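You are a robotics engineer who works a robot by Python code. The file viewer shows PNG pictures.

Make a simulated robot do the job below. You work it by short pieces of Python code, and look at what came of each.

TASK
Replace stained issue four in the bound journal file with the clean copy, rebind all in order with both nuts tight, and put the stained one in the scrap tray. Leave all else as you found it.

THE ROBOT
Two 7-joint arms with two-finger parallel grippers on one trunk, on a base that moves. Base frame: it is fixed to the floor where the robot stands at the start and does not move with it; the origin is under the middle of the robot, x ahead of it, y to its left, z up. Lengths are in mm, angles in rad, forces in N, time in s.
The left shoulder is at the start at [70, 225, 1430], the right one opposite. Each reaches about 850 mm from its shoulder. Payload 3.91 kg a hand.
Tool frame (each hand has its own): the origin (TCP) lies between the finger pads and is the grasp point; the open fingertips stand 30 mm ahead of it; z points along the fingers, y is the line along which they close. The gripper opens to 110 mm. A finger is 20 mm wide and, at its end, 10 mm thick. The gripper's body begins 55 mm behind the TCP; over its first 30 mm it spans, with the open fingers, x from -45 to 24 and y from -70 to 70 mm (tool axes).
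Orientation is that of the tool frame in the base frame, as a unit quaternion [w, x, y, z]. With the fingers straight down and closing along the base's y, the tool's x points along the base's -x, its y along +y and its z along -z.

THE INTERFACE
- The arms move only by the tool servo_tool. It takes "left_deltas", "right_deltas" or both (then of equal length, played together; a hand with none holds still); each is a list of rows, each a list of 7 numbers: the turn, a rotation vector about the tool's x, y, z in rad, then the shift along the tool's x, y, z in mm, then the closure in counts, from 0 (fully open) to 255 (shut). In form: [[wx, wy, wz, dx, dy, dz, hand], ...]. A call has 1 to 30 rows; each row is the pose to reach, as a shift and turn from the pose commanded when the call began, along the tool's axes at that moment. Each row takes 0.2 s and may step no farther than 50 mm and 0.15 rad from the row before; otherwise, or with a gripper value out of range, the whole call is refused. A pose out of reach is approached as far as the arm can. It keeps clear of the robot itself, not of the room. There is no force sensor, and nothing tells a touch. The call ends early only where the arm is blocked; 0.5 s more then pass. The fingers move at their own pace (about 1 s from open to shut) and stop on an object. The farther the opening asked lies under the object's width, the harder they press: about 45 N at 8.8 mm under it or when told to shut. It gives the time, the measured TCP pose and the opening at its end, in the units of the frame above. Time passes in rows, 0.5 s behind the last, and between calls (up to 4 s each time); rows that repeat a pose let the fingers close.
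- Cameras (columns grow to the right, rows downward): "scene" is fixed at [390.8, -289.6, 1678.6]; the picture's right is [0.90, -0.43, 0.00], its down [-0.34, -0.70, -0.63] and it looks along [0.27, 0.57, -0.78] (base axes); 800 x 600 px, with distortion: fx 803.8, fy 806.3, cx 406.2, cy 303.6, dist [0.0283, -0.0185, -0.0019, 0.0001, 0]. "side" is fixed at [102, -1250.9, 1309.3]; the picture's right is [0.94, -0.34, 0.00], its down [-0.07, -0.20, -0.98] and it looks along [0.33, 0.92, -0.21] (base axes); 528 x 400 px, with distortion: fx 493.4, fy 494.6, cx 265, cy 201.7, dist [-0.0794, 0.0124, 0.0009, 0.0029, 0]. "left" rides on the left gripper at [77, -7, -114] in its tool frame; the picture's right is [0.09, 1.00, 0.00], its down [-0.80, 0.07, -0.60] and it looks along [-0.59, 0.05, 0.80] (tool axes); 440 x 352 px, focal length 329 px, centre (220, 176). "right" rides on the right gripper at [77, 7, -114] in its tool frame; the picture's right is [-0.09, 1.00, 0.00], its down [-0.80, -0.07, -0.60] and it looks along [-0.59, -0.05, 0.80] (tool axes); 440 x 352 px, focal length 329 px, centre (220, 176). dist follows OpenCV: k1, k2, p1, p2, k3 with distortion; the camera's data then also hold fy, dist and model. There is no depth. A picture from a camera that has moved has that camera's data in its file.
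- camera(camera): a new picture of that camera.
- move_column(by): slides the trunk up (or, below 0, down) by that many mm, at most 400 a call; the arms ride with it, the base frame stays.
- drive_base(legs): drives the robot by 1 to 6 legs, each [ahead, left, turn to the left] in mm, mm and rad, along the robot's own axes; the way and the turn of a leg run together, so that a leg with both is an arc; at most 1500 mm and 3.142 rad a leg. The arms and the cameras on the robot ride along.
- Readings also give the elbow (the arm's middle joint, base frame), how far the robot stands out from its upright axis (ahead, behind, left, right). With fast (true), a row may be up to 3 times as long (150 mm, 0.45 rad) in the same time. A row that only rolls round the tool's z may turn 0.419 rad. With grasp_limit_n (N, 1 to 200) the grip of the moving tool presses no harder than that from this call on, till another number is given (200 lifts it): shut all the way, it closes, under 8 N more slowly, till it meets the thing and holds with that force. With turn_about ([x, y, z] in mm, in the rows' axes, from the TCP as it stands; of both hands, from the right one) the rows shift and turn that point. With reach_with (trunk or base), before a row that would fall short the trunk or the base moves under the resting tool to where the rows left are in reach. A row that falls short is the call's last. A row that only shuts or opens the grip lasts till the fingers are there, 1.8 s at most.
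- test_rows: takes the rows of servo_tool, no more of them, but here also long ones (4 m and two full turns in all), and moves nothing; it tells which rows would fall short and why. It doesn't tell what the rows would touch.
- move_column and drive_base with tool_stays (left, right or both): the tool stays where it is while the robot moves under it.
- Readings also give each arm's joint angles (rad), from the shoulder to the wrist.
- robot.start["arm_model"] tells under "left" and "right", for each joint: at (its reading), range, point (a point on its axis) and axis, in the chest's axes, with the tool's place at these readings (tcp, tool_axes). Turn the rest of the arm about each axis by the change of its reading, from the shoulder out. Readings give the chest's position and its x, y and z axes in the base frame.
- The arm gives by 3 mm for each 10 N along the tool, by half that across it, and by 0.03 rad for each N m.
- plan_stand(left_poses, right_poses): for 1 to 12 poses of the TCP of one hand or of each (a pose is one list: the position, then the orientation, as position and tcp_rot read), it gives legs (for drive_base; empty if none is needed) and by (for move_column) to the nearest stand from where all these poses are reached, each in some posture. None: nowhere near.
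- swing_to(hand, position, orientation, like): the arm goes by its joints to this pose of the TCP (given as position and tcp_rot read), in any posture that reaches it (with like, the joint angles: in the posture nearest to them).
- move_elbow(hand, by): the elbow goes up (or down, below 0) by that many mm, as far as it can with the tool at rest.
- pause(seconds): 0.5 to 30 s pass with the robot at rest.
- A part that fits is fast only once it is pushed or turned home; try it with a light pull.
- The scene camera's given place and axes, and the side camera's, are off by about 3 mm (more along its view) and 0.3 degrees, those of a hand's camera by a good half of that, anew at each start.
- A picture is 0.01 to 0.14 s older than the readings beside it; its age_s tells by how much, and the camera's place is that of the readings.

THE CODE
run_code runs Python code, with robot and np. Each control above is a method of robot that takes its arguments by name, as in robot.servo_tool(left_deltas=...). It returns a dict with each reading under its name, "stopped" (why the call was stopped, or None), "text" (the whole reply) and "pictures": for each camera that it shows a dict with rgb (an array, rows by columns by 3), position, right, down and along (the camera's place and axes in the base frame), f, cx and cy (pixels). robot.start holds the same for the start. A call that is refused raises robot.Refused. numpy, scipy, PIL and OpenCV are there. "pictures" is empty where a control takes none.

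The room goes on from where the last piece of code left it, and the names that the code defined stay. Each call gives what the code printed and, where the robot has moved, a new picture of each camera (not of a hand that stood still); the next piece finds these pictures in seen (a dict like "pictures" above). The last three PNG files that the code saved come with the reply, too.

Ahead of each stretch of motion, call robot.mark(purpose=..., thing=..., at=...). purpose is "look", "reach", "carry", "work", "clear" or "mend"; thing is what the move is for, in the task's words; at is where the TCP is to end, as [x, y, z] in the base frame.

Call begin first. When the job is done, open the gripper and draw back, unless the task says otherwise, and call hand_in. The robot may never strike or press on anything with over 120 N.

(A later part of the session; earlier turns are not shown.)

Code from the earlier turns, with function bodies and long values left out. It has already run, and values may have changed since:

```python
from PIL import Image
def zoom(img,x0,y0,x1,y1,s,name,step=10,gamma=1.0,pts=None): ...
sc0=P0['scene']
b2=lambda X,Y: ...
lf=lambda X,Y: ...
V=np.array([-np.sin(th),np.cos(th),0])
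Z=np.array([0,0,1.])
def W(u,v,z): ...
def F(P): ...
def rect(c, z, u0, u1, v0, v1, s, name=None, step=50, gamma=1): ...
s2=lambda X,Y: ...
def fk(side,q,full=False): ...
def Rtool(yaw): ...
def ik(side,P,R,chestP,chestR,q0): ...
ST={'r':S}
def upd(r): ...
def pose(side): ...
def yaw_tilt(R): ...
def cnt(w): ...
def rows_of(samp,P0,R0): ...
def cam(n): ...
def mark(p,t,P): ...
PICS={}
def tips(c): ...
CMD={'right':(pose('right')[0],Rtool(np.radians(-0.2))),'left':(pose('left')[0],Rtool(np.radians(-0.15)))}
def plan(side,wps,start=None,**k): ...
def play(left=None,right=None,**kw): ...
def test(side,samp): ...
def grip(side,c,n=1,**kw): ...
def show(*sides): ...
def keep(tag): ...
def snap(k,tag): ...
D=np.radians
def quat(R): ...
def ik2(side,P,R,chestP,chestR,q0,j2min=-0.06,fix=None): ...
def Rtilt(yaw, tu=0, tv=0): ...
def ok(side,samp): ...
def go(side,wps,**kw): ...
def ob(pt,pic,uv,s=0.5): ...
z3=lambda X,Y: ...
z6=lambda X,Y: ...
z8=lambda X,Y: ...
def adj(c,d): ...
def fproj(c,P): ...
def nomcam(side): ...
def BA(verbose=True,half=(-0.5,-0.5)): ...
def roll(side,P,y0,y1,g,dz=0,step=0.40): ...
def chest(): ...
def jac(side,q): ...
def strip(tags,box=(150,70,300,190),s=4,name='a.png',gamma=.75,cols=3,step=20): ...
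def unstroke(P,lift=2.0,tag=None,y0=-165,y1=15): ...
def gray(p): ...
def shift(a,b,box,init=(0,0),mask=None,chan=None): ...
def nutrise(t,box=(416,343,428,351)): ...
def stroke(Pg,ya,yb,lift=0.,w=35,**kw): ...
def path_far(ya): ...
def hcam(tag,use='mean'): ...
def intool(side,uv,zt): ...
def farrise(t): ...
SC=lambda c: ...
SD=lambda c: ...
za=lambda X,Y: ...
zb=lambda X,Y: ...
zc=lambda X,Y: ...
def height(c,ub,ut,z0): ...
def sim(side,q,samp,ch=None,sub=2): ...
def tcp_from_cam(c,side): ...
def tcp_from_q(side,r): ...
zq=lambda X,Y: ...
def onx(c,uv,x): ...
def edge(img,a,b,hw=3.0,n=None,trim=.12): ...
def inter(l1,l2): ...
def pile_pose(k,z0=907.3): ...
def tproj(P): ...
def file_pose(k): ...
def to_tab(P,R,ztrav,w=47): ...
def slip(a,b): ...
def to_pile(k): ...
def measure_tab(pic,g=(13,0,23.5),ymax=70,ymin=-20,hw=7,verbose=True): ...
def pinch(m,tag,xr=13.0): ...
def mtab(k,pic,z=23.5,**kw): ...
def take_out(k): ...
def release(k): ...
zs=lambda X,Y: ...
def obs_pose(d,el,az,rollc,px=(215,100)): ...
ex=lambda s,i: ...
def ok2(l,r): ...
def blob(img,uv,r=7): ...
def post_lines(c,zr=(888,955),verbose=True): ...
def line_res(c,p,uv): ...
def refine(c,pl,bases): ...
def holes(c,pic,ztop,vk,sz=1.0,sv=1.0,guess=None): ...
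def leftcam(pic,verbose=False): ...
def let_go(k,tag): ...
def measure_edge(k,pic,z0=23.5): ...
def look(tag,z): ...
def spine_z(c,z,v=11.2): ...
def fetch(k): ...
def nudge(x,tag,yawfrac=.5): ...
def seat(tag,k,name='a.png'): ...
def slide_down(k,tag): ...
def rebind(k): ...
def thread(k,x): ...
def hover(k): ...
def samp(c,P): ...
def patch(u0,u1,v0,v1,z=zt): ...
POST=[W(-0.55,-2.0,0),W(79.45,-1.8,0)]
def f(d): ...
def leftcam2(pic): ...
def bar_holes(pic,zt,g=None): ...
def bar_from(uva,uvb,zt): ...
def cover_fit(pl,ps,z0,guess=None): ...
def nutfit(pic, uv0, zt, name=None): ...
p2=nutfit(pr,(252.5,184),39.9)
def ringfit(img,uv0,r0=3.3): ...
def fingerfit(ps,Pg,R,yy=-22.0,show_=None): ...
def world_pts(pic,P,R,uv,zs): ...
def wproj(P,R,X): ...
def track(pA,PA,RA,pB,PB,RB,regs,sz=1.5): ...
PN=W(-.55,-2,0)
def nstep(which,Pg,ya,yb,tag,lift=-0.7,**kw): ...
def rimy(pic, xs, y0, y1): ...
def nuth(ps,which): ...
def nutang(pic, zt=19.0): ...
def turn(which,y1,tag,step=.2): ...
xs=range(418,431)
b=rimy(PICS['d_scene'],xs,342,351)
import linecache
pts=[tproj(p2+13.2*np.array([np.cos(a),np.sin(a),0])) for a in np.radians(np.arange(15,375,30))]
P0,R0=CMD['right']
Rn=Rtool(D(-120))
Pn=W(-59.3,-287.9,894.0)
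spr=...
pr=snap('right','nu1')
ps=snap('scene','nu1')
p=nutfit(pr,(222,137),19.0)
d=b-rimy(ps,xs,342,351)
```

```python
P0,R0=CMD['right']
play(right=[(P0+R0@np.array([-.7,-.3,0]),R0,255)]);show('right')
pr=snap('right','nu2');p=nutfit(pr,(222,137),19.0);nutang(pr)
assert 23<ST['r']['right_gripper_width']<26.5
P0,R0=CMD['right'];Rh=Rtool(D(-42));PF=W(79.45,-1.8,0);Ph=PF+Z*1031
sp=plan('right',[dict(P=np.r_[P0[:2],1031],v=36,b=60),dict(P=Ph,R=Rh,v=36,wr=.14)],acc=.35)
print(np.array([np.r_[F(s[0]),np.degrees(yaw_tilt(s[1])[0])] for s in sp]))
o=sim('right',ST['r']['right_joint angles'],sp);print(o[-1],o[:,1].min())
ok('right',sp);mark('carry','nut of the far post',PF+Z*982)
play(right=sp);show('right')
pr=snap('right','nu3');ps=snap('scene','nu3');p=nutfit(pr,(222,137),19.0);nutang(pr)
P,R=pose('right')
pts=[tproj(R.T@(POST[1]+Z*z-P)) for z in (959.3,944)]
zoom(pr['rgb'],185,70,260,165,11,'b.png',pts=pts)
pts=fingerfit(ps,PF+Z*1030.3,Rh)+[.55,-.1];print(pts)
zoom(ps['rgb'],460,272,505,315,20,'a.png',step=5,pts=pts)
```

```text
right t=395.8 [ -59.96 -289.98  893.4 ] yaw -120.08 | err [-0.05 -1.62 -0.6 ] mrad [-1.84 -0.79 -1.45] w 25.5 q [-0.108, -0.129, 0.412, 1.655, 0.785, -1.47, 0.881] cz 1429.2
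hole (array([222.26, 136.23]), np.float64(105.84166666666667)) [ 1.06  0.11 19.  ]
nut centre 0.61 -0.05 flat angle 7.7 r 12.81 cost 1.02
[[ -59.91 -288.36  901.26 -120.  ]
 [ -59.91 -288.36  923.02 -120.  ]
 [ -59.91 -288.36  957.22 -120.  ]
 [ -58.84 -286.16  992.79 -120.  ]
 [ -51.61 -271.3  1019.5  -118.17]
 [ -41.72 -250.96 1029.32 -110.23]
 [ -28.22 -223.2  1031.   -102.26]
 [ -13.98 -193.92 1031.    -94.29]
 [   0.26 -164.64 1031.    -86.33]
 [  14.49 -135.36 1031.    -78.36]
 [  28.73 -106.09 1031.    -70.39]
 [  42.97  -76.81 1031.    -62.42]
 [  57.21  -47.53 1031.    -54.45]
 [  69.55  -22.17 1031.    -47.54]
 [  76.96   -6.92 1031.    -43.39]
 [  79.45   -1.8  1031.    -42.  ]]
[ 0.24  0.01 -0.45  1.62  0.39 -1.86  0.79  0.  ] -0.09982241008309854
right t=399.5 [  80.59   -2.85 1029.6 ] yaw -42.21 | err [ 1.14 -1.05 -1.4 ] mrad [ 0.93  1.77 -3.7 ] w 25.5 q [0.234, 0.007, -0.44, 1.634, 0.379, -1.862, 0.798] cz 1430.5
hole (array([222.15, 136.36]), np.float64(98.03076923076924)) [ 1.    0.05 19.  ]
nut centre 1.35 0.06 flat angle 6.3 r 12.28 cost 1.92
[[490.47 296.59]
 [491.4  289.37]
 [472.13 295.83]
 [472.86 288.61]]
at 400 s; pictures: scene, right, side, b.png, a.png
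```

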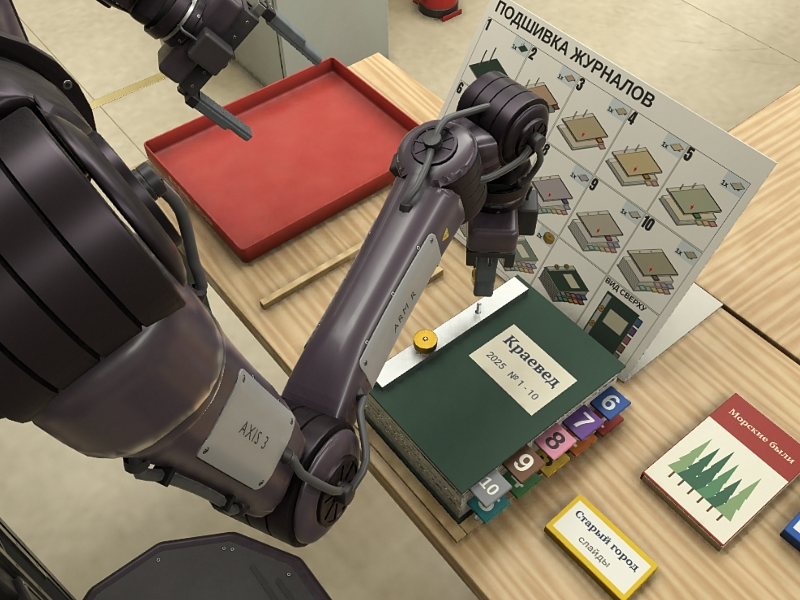

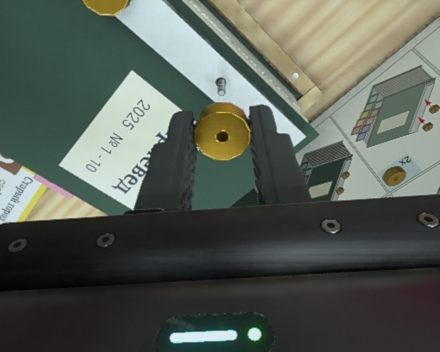

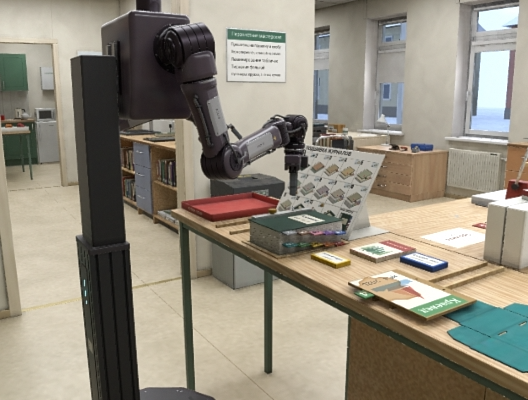

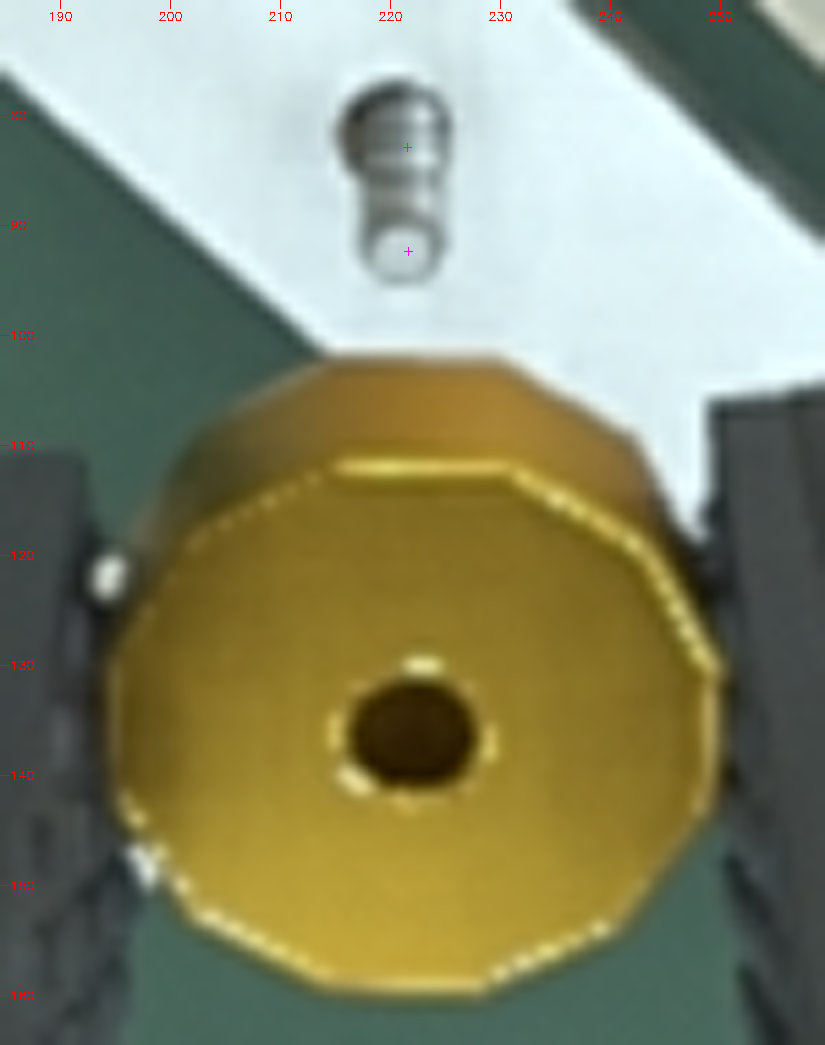

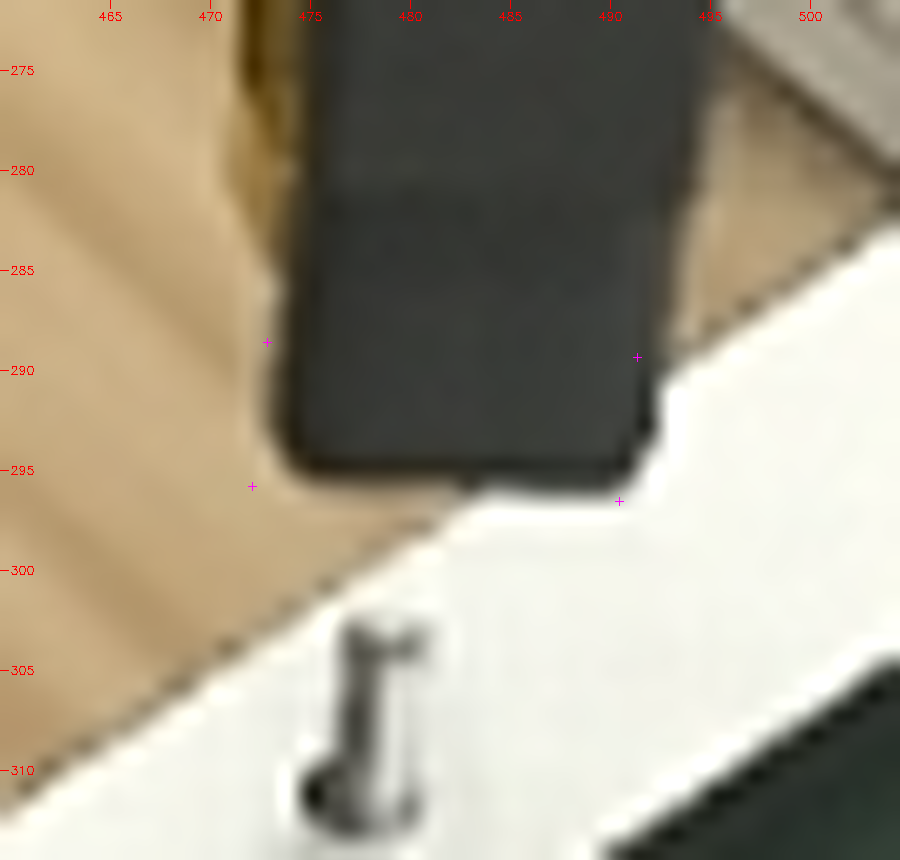

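```python
pt=intool('right',(221.0,92.5),70.8);print(pt)
PA=PF+Z*1030.1-Rh@np.array([pt[0],pt[1],0]);RA=Rh;prA=pr;psA=ps
Pq=PF+Rh@np.array([.3,-.25,0])
sp=plan('right',[dict(P=Pq+Z*1006,v=12,b=3),dict(P=Pq+Z*998,v=5)],acc=.3)
play(right=sp);show('right')
pr=snap('right','nu4');ps=snap('scene','nu4')
pts=fingerfit(ps,PF+Z*997.5,Rh)+[.55,-.1];print(pts)
zoom(ps['rgb'],460,285,505,325,20,'a.png',step=5,pts=pts)
Image.fromarray(pr['rgb']).resize((1320,1056),Image.BICUBIC).save('c.png')
```

```text
[ 1.19 -0.35 70.8 ]
right t=401.6 [ 80.54  -2.63 997.1 ] yaw -42.32 | err [ 1.48 -0.84 -0.9 ] mrad [-0.84  2.7  -5.63] w 25.5 q [0.204, -0.012, -0.424, 1.567, 0.379, -1.772, 0.78] cz 1430.5
[[488.09 315.1 ]
 [488.96 308.29]
 [470.27 314.34]
 [470.95 307.53]]
at 402 s; pictures: scene, right, side, a.png, c.png
```

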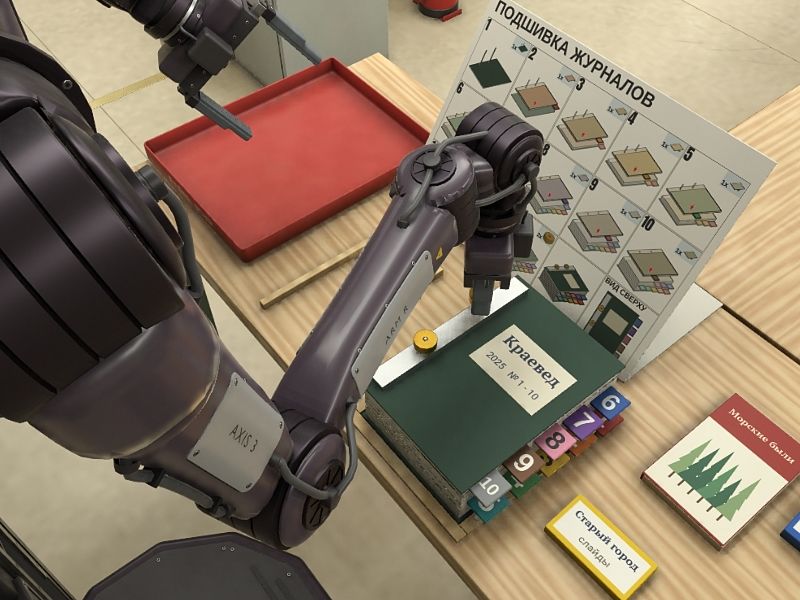

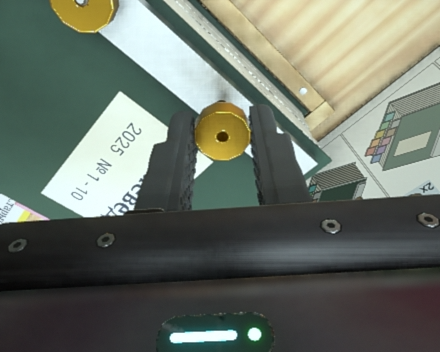

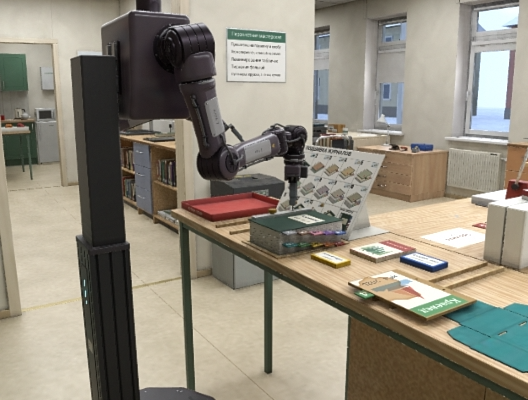

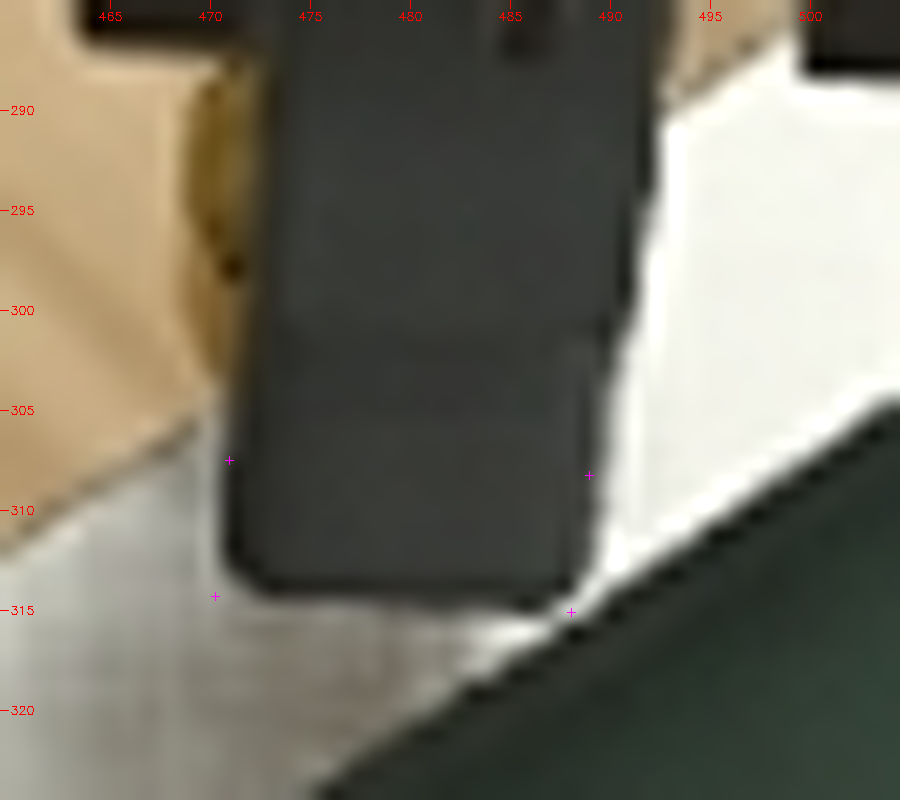

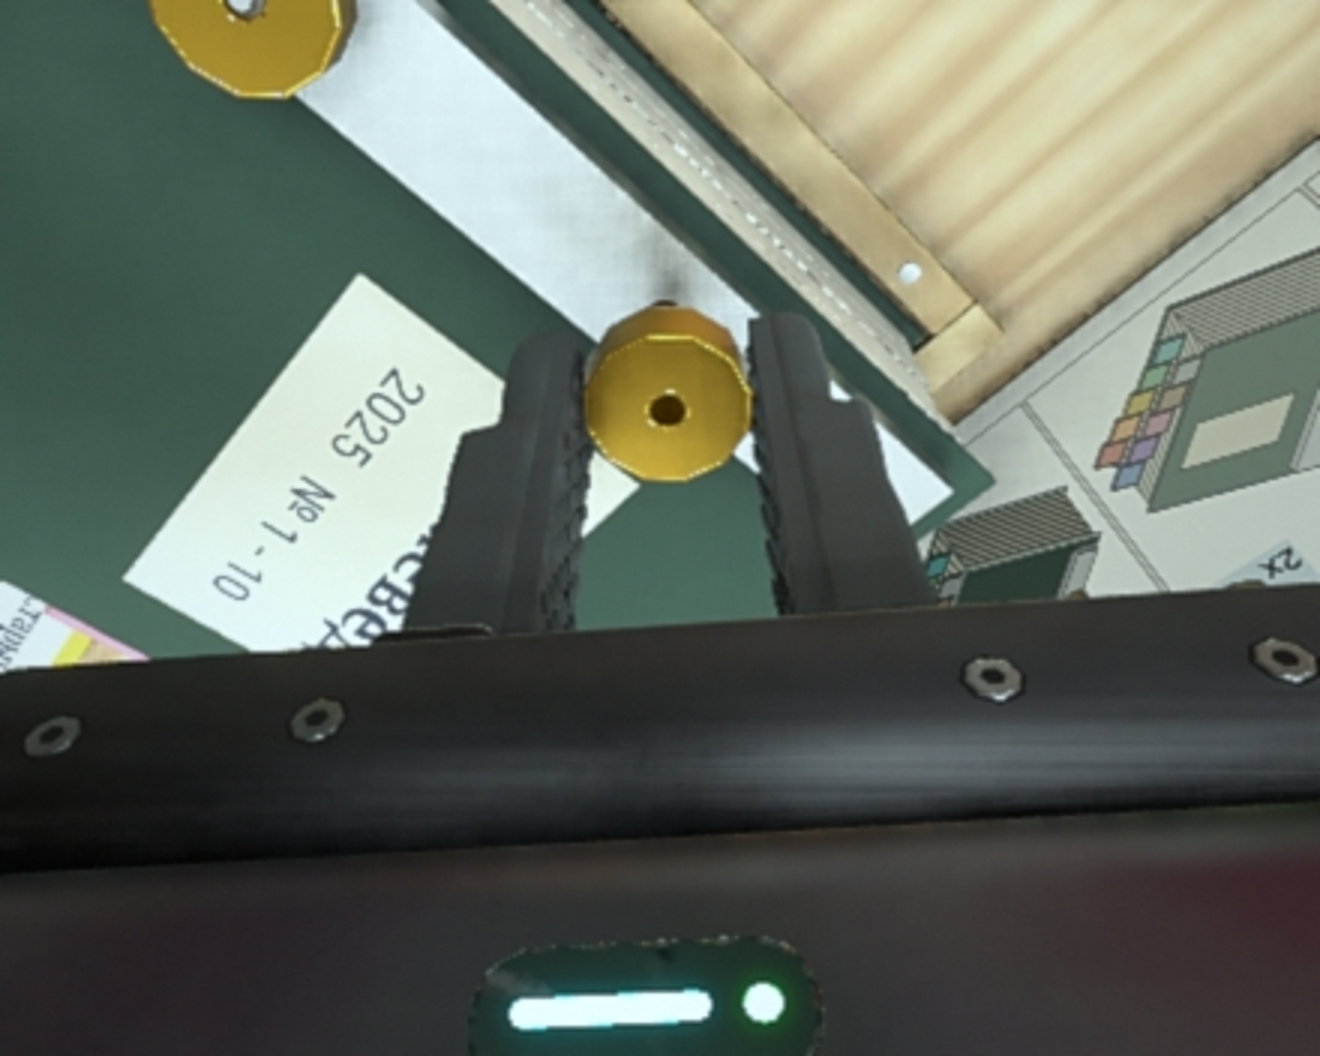

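```python
regs=[([(120,84),(160,118),(148,142),(128,185),(82,208),(36,192)],935),([(108,34),(114,28),(188,92),(182,108)],944),([(146,10),(154,4),(243,84),(234,90)],944),([(300,152),(322,163),(308,174)],944)]
x=track(prA,PA,RA,pr,PF+Z*997.3,Rh,regs)
x=track(prA,PA,RA,pr,PF+Z*997.3,Rh,regs+[([(297,85),(309,85),(309,97),(297,97)],868),([(300,10),(400,10),(350,80)],859.5)])
```

```text
tool dx,dy, dz, yaw mrad [-0.6   0.14 -0.21 -1.48] cost 57.01645562085192
tool dx,dy, dz, yaw mrad [-0.62  0.16 -0.19 -1.63] cost 74.42213163645819
at 402 s; pictures: none, as the robot has not moved
```

```python
Pq=Pq+Rh@np.array([-.3,-.2,0])
play(right=[(Pq+Z*z,Rh,255) for z in (996.5,994.5,992.5,990.5,988.5)]);show('right')
pr=snap('right','nu5');ps=snap('scene','nu5');p=nutfit(pr,(222,137),19.0)
regs=[([(114,92),(150,122),(138,150),(118,195),(72,208),(32,202)],935),([(108,42),(114,36),(184,98),(178,112)],944),([(146,14),(154,6),(243,90),(234,96)],944),([(297,92),(312,92),(312,104),(297,104)],868),([(300,10),(400,10),(350,80)],859.5)]
x=track(prA,PA,RA,pr,PF+Z*988,Rh,regs)
```

```text
right t=403.0 [ 78.9   -3.06 989.1 ] yaw -42.32 | err [-0.25 -0.93  0.6 ] mrad [-0.84  2.7  -5.63] w 25.5 q [0.194, -0.017, -0.419, 1.552, 0.379, -1.747, 0.775] cz 1430.5
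hole (array([222.16, 136.35]), np.float64(99.84150943396227)) [ 1.    0.05 19.  ]
tool dx,dy, dz, yaw mrad [-0.41 -0.31  0.47 -2.83] cost 138.26079619033928
at 403 s; pictures: scene, right, side
```

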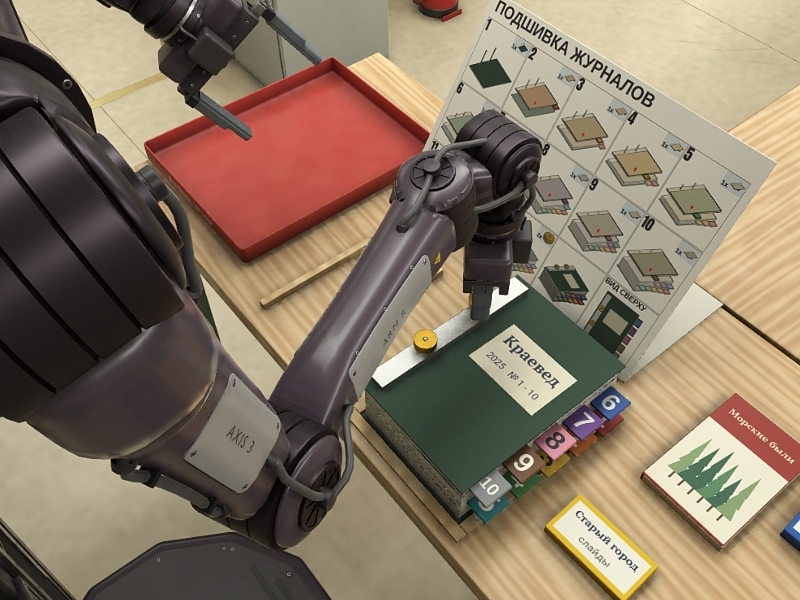

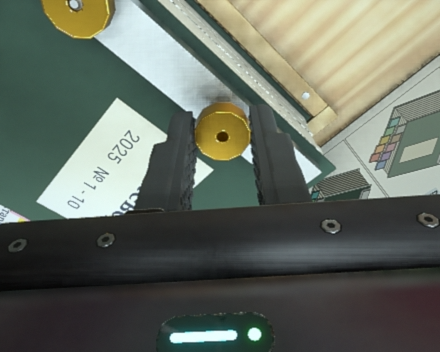

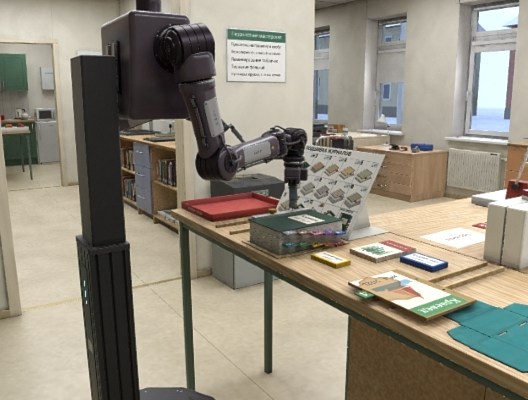

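```python
mark('work','nut of the far post',PF+Z*978.6)
sp=[(Pq+Z*z,Rh,255) for z in (986,983.5,981.5)]
for y in np.linspace(-42,-195,8)[1:]:
    R_=Rtool(D(y));sp.append((PF+V*-.2-R_@np.array([.6*(1-(-42-y)/153*0),.05,0])*min(1,(-42-y)/60)+Z*(981.3-(-42-y)/360*.8),R_,255))
print(sim('right',ST['r']['right_joint angles'],sp)[-1])
ok('right',sp);play(right=sp);show('right')
pr=snap('right','nu6');ps=snap('scene','nu6');nutang(pr);nuth(ps,'far')
print(ST['r']["right joints allow a turn about the tool's z of"])
zoom(ps['rgb'],450,270,520,335,14,'a.png',step=5)
zoom(pr['rgb'],185,75,260,165,11,'b.png')
```

```text
[ 0.39 -0.01 -0.68  1.3   1.38 -1.81  2.67  0.  ]
right t=405.4 [ 78.3  -2.1 981.7] yaw 164.69 | err [-0.58 -0.31  0.74] mrad [-3.4  -5.33 -5.45] w 25.5 q [0.363, 0.021, -0.681, 1.368, 1.311, -1.815, 2.747] cz 1431.3
nut centre 0.88 -0.07 flat angle 7.6 r 12.70 cost 1.70
far [1.24 1.31 1.2  1.69 1.76 1.67] height over seat 2.55
[0.349, -3.491]
at 405 s; pictures: scene, right, side, a.png, b.png
```

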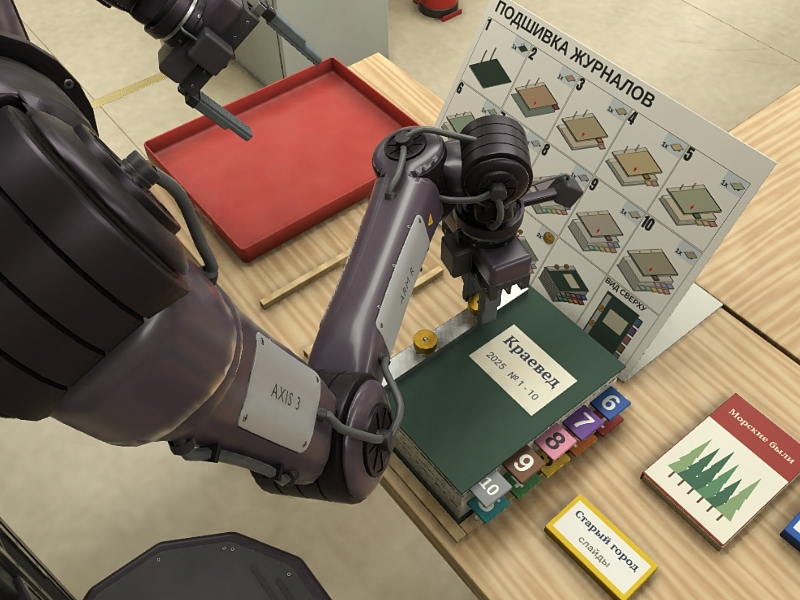

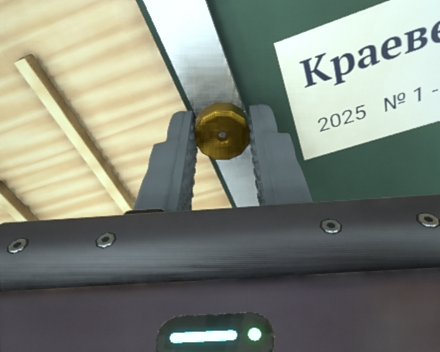

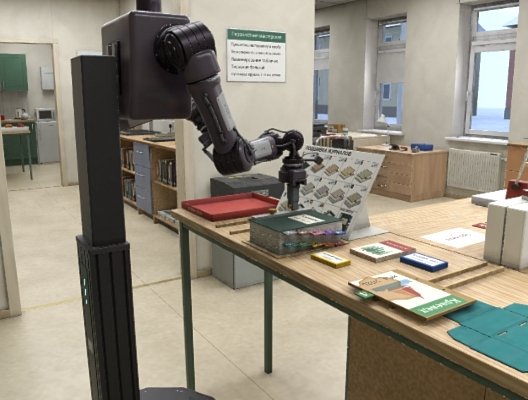

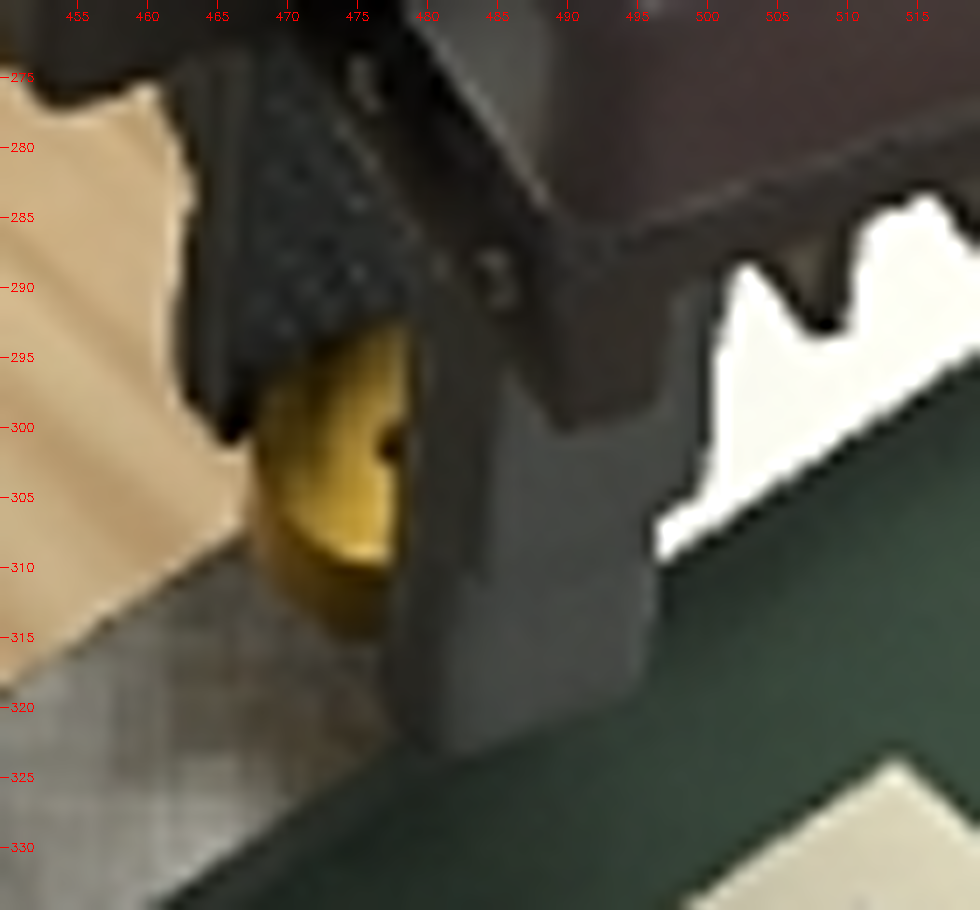

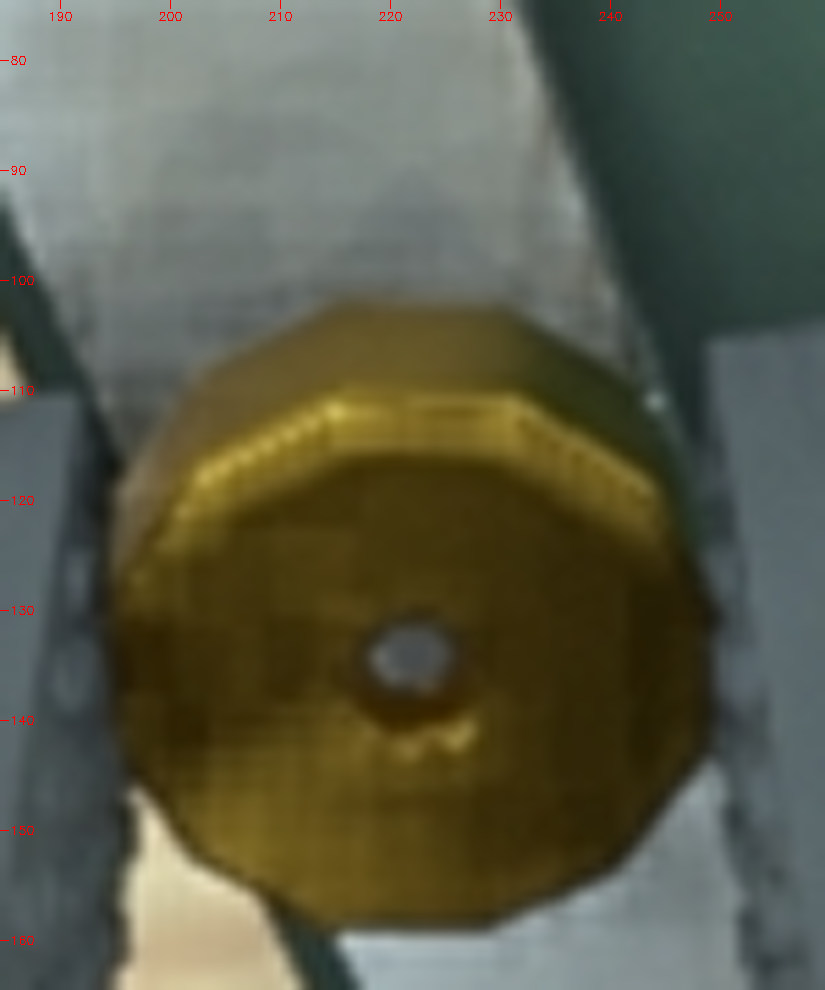

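```python
PFc=PF+V*-.2
z=981.2
for i in range(3):
    h,ps,pr=nstep('far',PFc+Z*z,-15,-195,'nu%d'%(7+i),lift=-0.6);nutang(pr);z-=.4
    if i==1 and h>2.3: break
```

```text
right t=411.0 [ 78.58  -1.35 980.3 ] yaw 164.57 | err [-0.87  0.65 -0.3 ] mrad [ 1.94 -0.49 -7.45] w 25.3 q [0.358, 0.014, -0.665, 1.363, 1.295, -1.808, 2.749] cz 1429.4
far [1.04 0.97 1.06 1.57 1.2  1.31] height over seat 2.05
nut centre 0.37 -0.11 flat angle 7.8 r 12.80 cost 1.56
right t=416.9 [ 80.46  -3.43 980.3 ] yaw 164.46 | err [ 1.01 -1.43  0.1 ] mrad [ 1.45 -2.43 -9.45] w 25.3 q [0.358, 0.01, -0.661, 1.361, 1.3, -1.803, 2.745] cz 1429.3
far [0.76 0.63 0.61 1.07 0.91 0.91] height over seat 1.41
nut centre -0.47 -0.10 flat angle 8.4 r 12.84 cost 1.00
right t=422.5 [ 80.16  -3.36 980.  ] yaw 164.34 | err [ 0.71 -1.36  0.2 ] mrad [ -0.98  -3.88 -11.45] w 25.5 q [0.361, 0.012, -0.67, 1.356, 1.314, -1.806, 2.738] cz 1429.6
far [0.49 0.19 0.34 0.72 0.86 0.79] height over seat 0.98
nut centre -0.14 -0.12 flat angle 10.0 r 12.82 cost 1.26
at 423 s; pictures: scene, side
```

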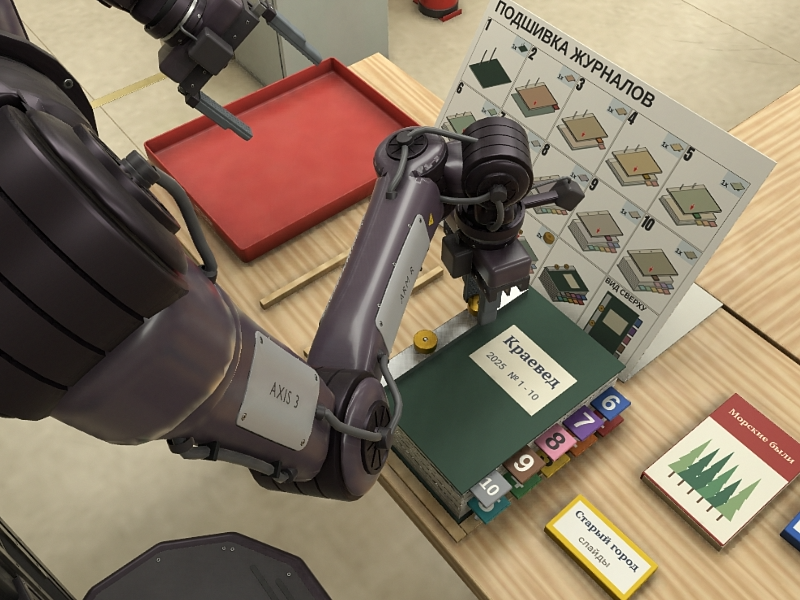

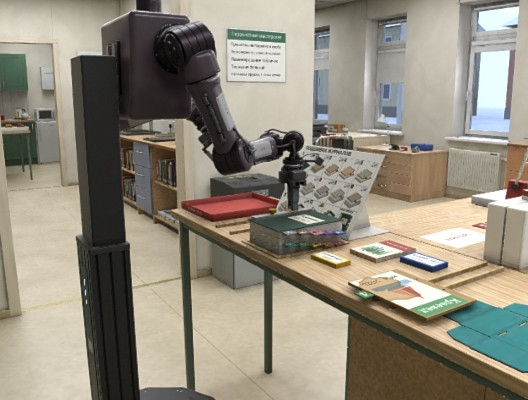

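```python
z=980.0
for i in range(3):
    h,ps,pr=nstep('far',PFc+Z*z,-15,-195,'nu%d'%(10+i),lift=-0.5);a=nutang(pr);z-=.45
    if abs(ST['r']['right_gripper_width']-25.45)>.4 or abs(a-9.5)>4: break
zoom(pr['rgb'],185,75,260,165,11,'b.png')
```

```text
right t=428.4 [ 78.48  -2.66 978.8 ] yaw 164.57 | err [-0.97 -0.66 -0.7 ] mrad [ 0.    0.   -7.45] w 25.2 q [0.358, 0.01, -0.665, 1.356, 1.307, -1.805, 2.738] cz 1429.5
far [0.23 0.07 0.09 0.75 0.52 0.82] height over seat 0.71
nut centre 0.38 -0.13 flat angle 11.5 r 12.85 cost 1.30
right t=434.1 [ 78.97  -2.77 979.1 ] yaw 164.46 | err [-0.48 -0.77  0.05] mrad [-0.49 -1.94 -9.45] w 25.2 q [0.358, 0.01, -0.665, 1.356, 1.304, -1.801, 2.742] cz 1430.1
far [-0.11 -0.35  0.01  0.24  0.14  0.02] height over seat -0.01
nut centre 0.28 -0.12 flat angle 11.4 r 12.78 cost 1.54
right t=439.5 [ 78.67  -2.7  978.5 ] yaw 164.34 | err [-0.78 -0.7  -0.1 ] mrad [ -1.94   0.49 -11.45] w 24.9 q [0.354, 0.002, -0.653, 1.351, 1.295, -1.794, 2.744] cz 1430.3
far [-0.46 -0.44 -0.27  0.02 -0.04  0.04] height over seat -0.33
nut centre 0.50 -0.13 flat angle 13.8 r 12.80 cost 1.18
at 440 s; pictures: scene, side, b.png
```

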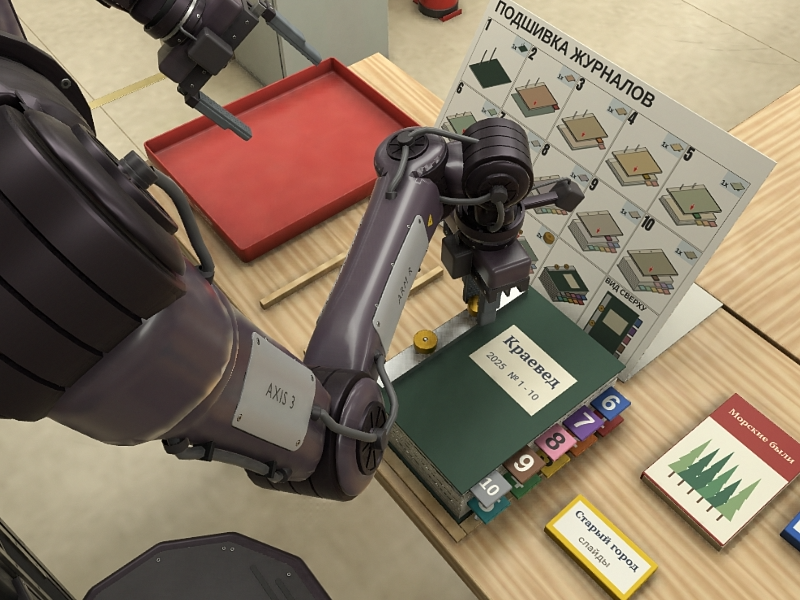

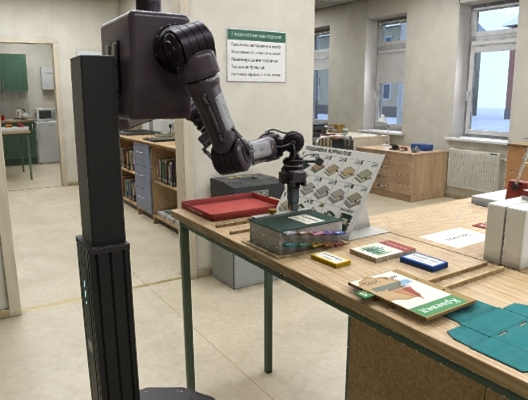

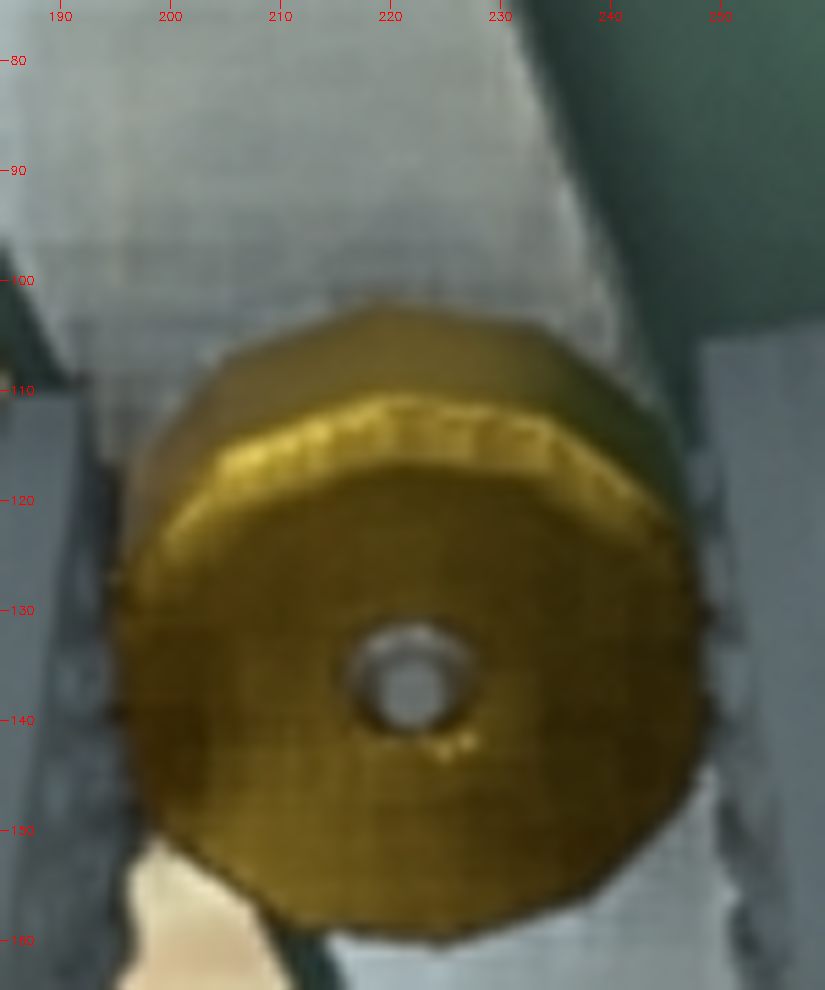

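```python
def farh(ps):
    xs=range(472,485);d=rimy(sc0,xs,306,315)-rimy(ps,xs,306,315);print('far height %.2f'%(d.mean()/.58),d)
h,ps,pr=nstep('far',PFc+Z*978.6,-52,-140,'nu13',lift=-0.2);a=nutang(pr);farh(ps)
zoom(pr['rgb'],185,75,260,165,11,'b.png')
zoom(ps['rgb'],450,270,520,335,14,'a.png',step=5)
```

```text
right t=444.2 [ 79.43  -2.98 978.5 ] yaw -140.27 | err [-0.02 -0.98  0.1 ] mrad [-5.84 -1.39 -4.77] w 24.0 q [0.25, -0.003, -0.532, 1.47, 0.808, -1.737, 2.161] cz 1429.9
far [-0.36 -0.52 -0.39 -0.17 -0.09 -0.35] height over seat -0.54
nut centre 0.27 -0.29 flat angle 8.1 r 12.69 cost 2.04
far height -0.77 [-0.36 -0.52 -0.39 -0.17 -0.09 -0.35 -0.73 -0.7  -0.5  -0.33 -0.3  -0.61 -0.76]
at 444 s; pictures: scene, right, side, b.png, a.png
```

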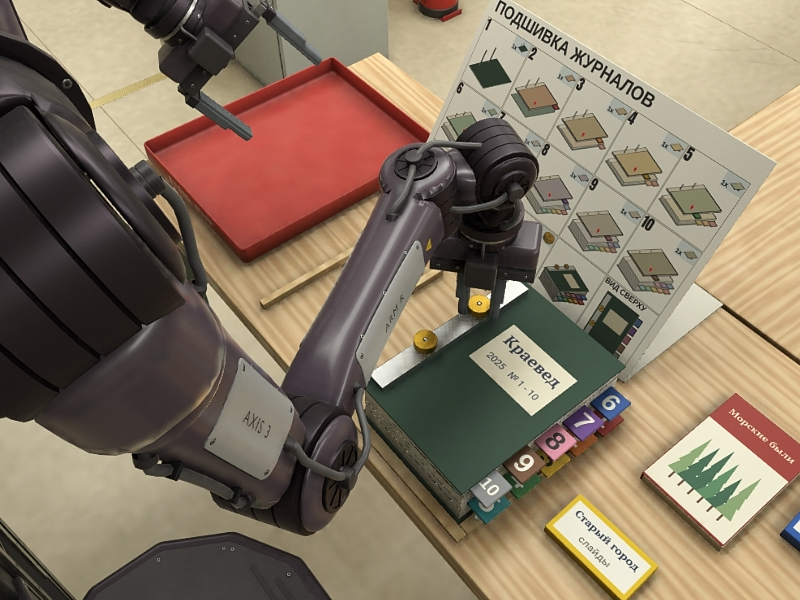

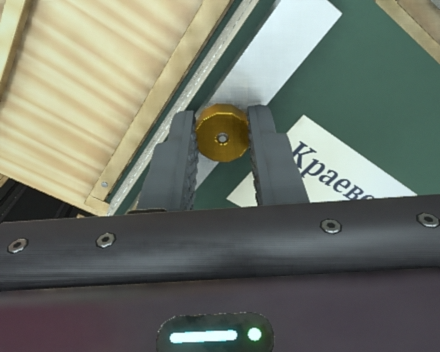

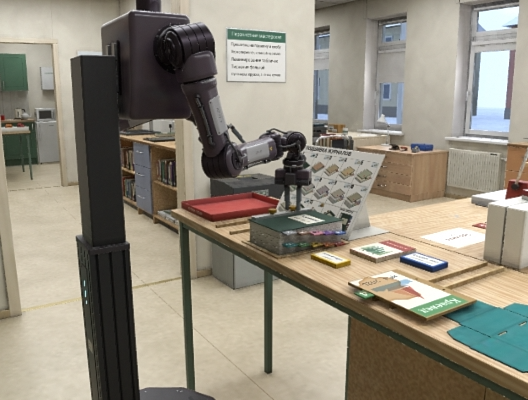

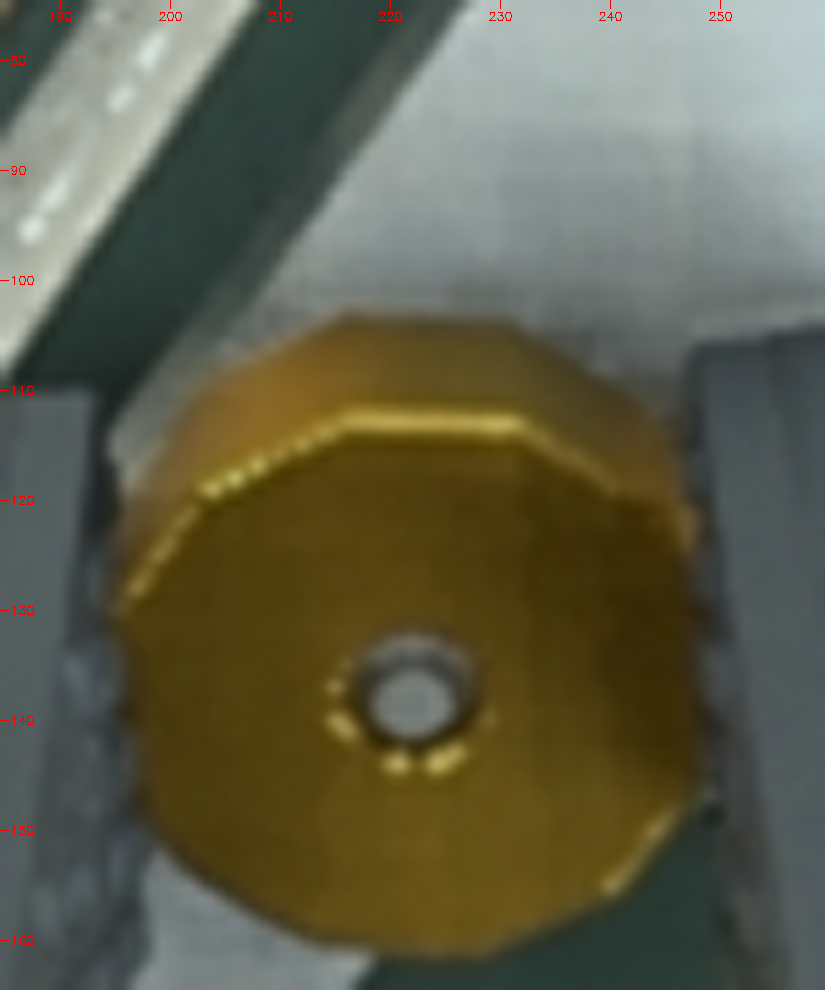

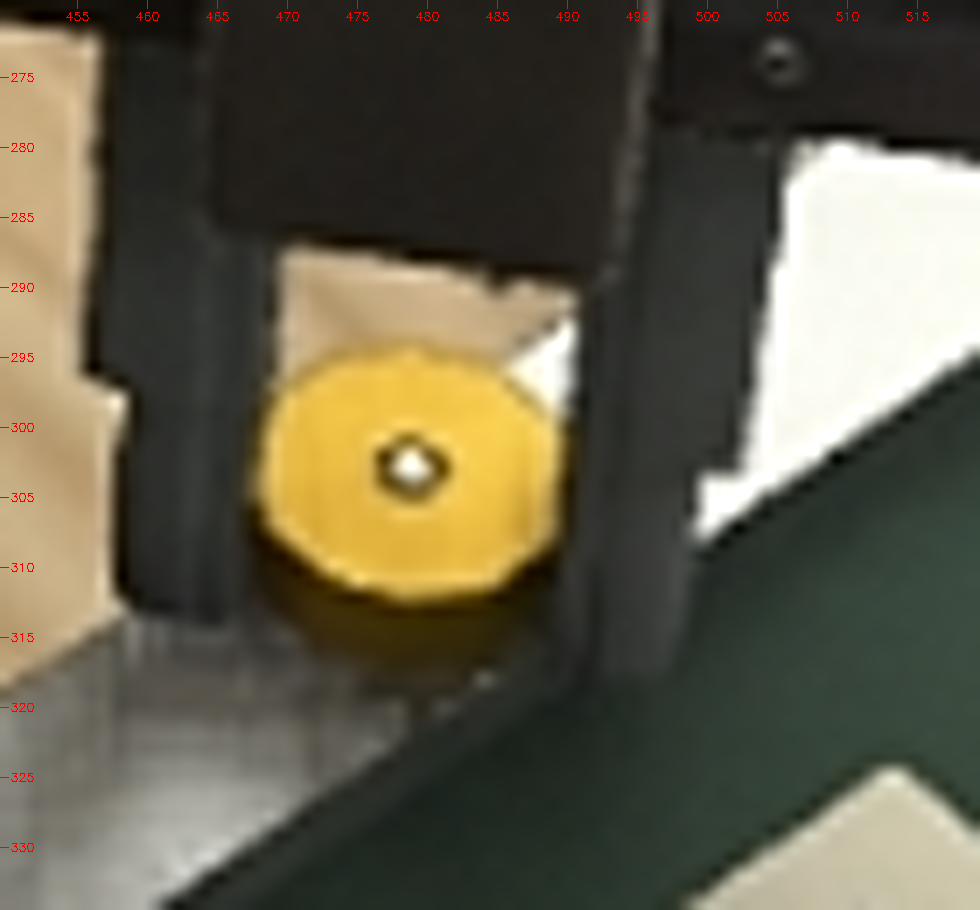

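```python
ps,pr=turn('far',-195,'nu14',step=.24)
zoom(pr['rgb'],185,75,260,165,11,'b.png')
print(shift(PICS['d_scene'],ps,(500,350,560,400)),shift(PICS['d_scene'],ps,(372,370,400,392)))
d=b-rimy(ps,xs,342,351);print('near height %.2f'%(d.mean()/.54))
```

```text
right t=445.3 [ 79.43  -2.98 978.4 ] yaw 164.92 | err [-0.02 -0.98  0.  ] mrad [-1.94  0.49 -1.45] w 24.0 q [0.342, 0.0, -0.639, 1.363, 1.241, -1.782, 2.777] cz 1430.0
nut centre 0.06 -0.12 flat angle 8.1 r 12.88 cost 1.18
far [-0.4  -0.61 -0.81 -0.14 -0.06  0.39] height over seat -0.47
(array([-0.06,  1.01]), 9.5) (array([ 6.15, -2.95]), 32.7)
near height -1.36
at 445 s; pictures: scene, right, side, b.png
```

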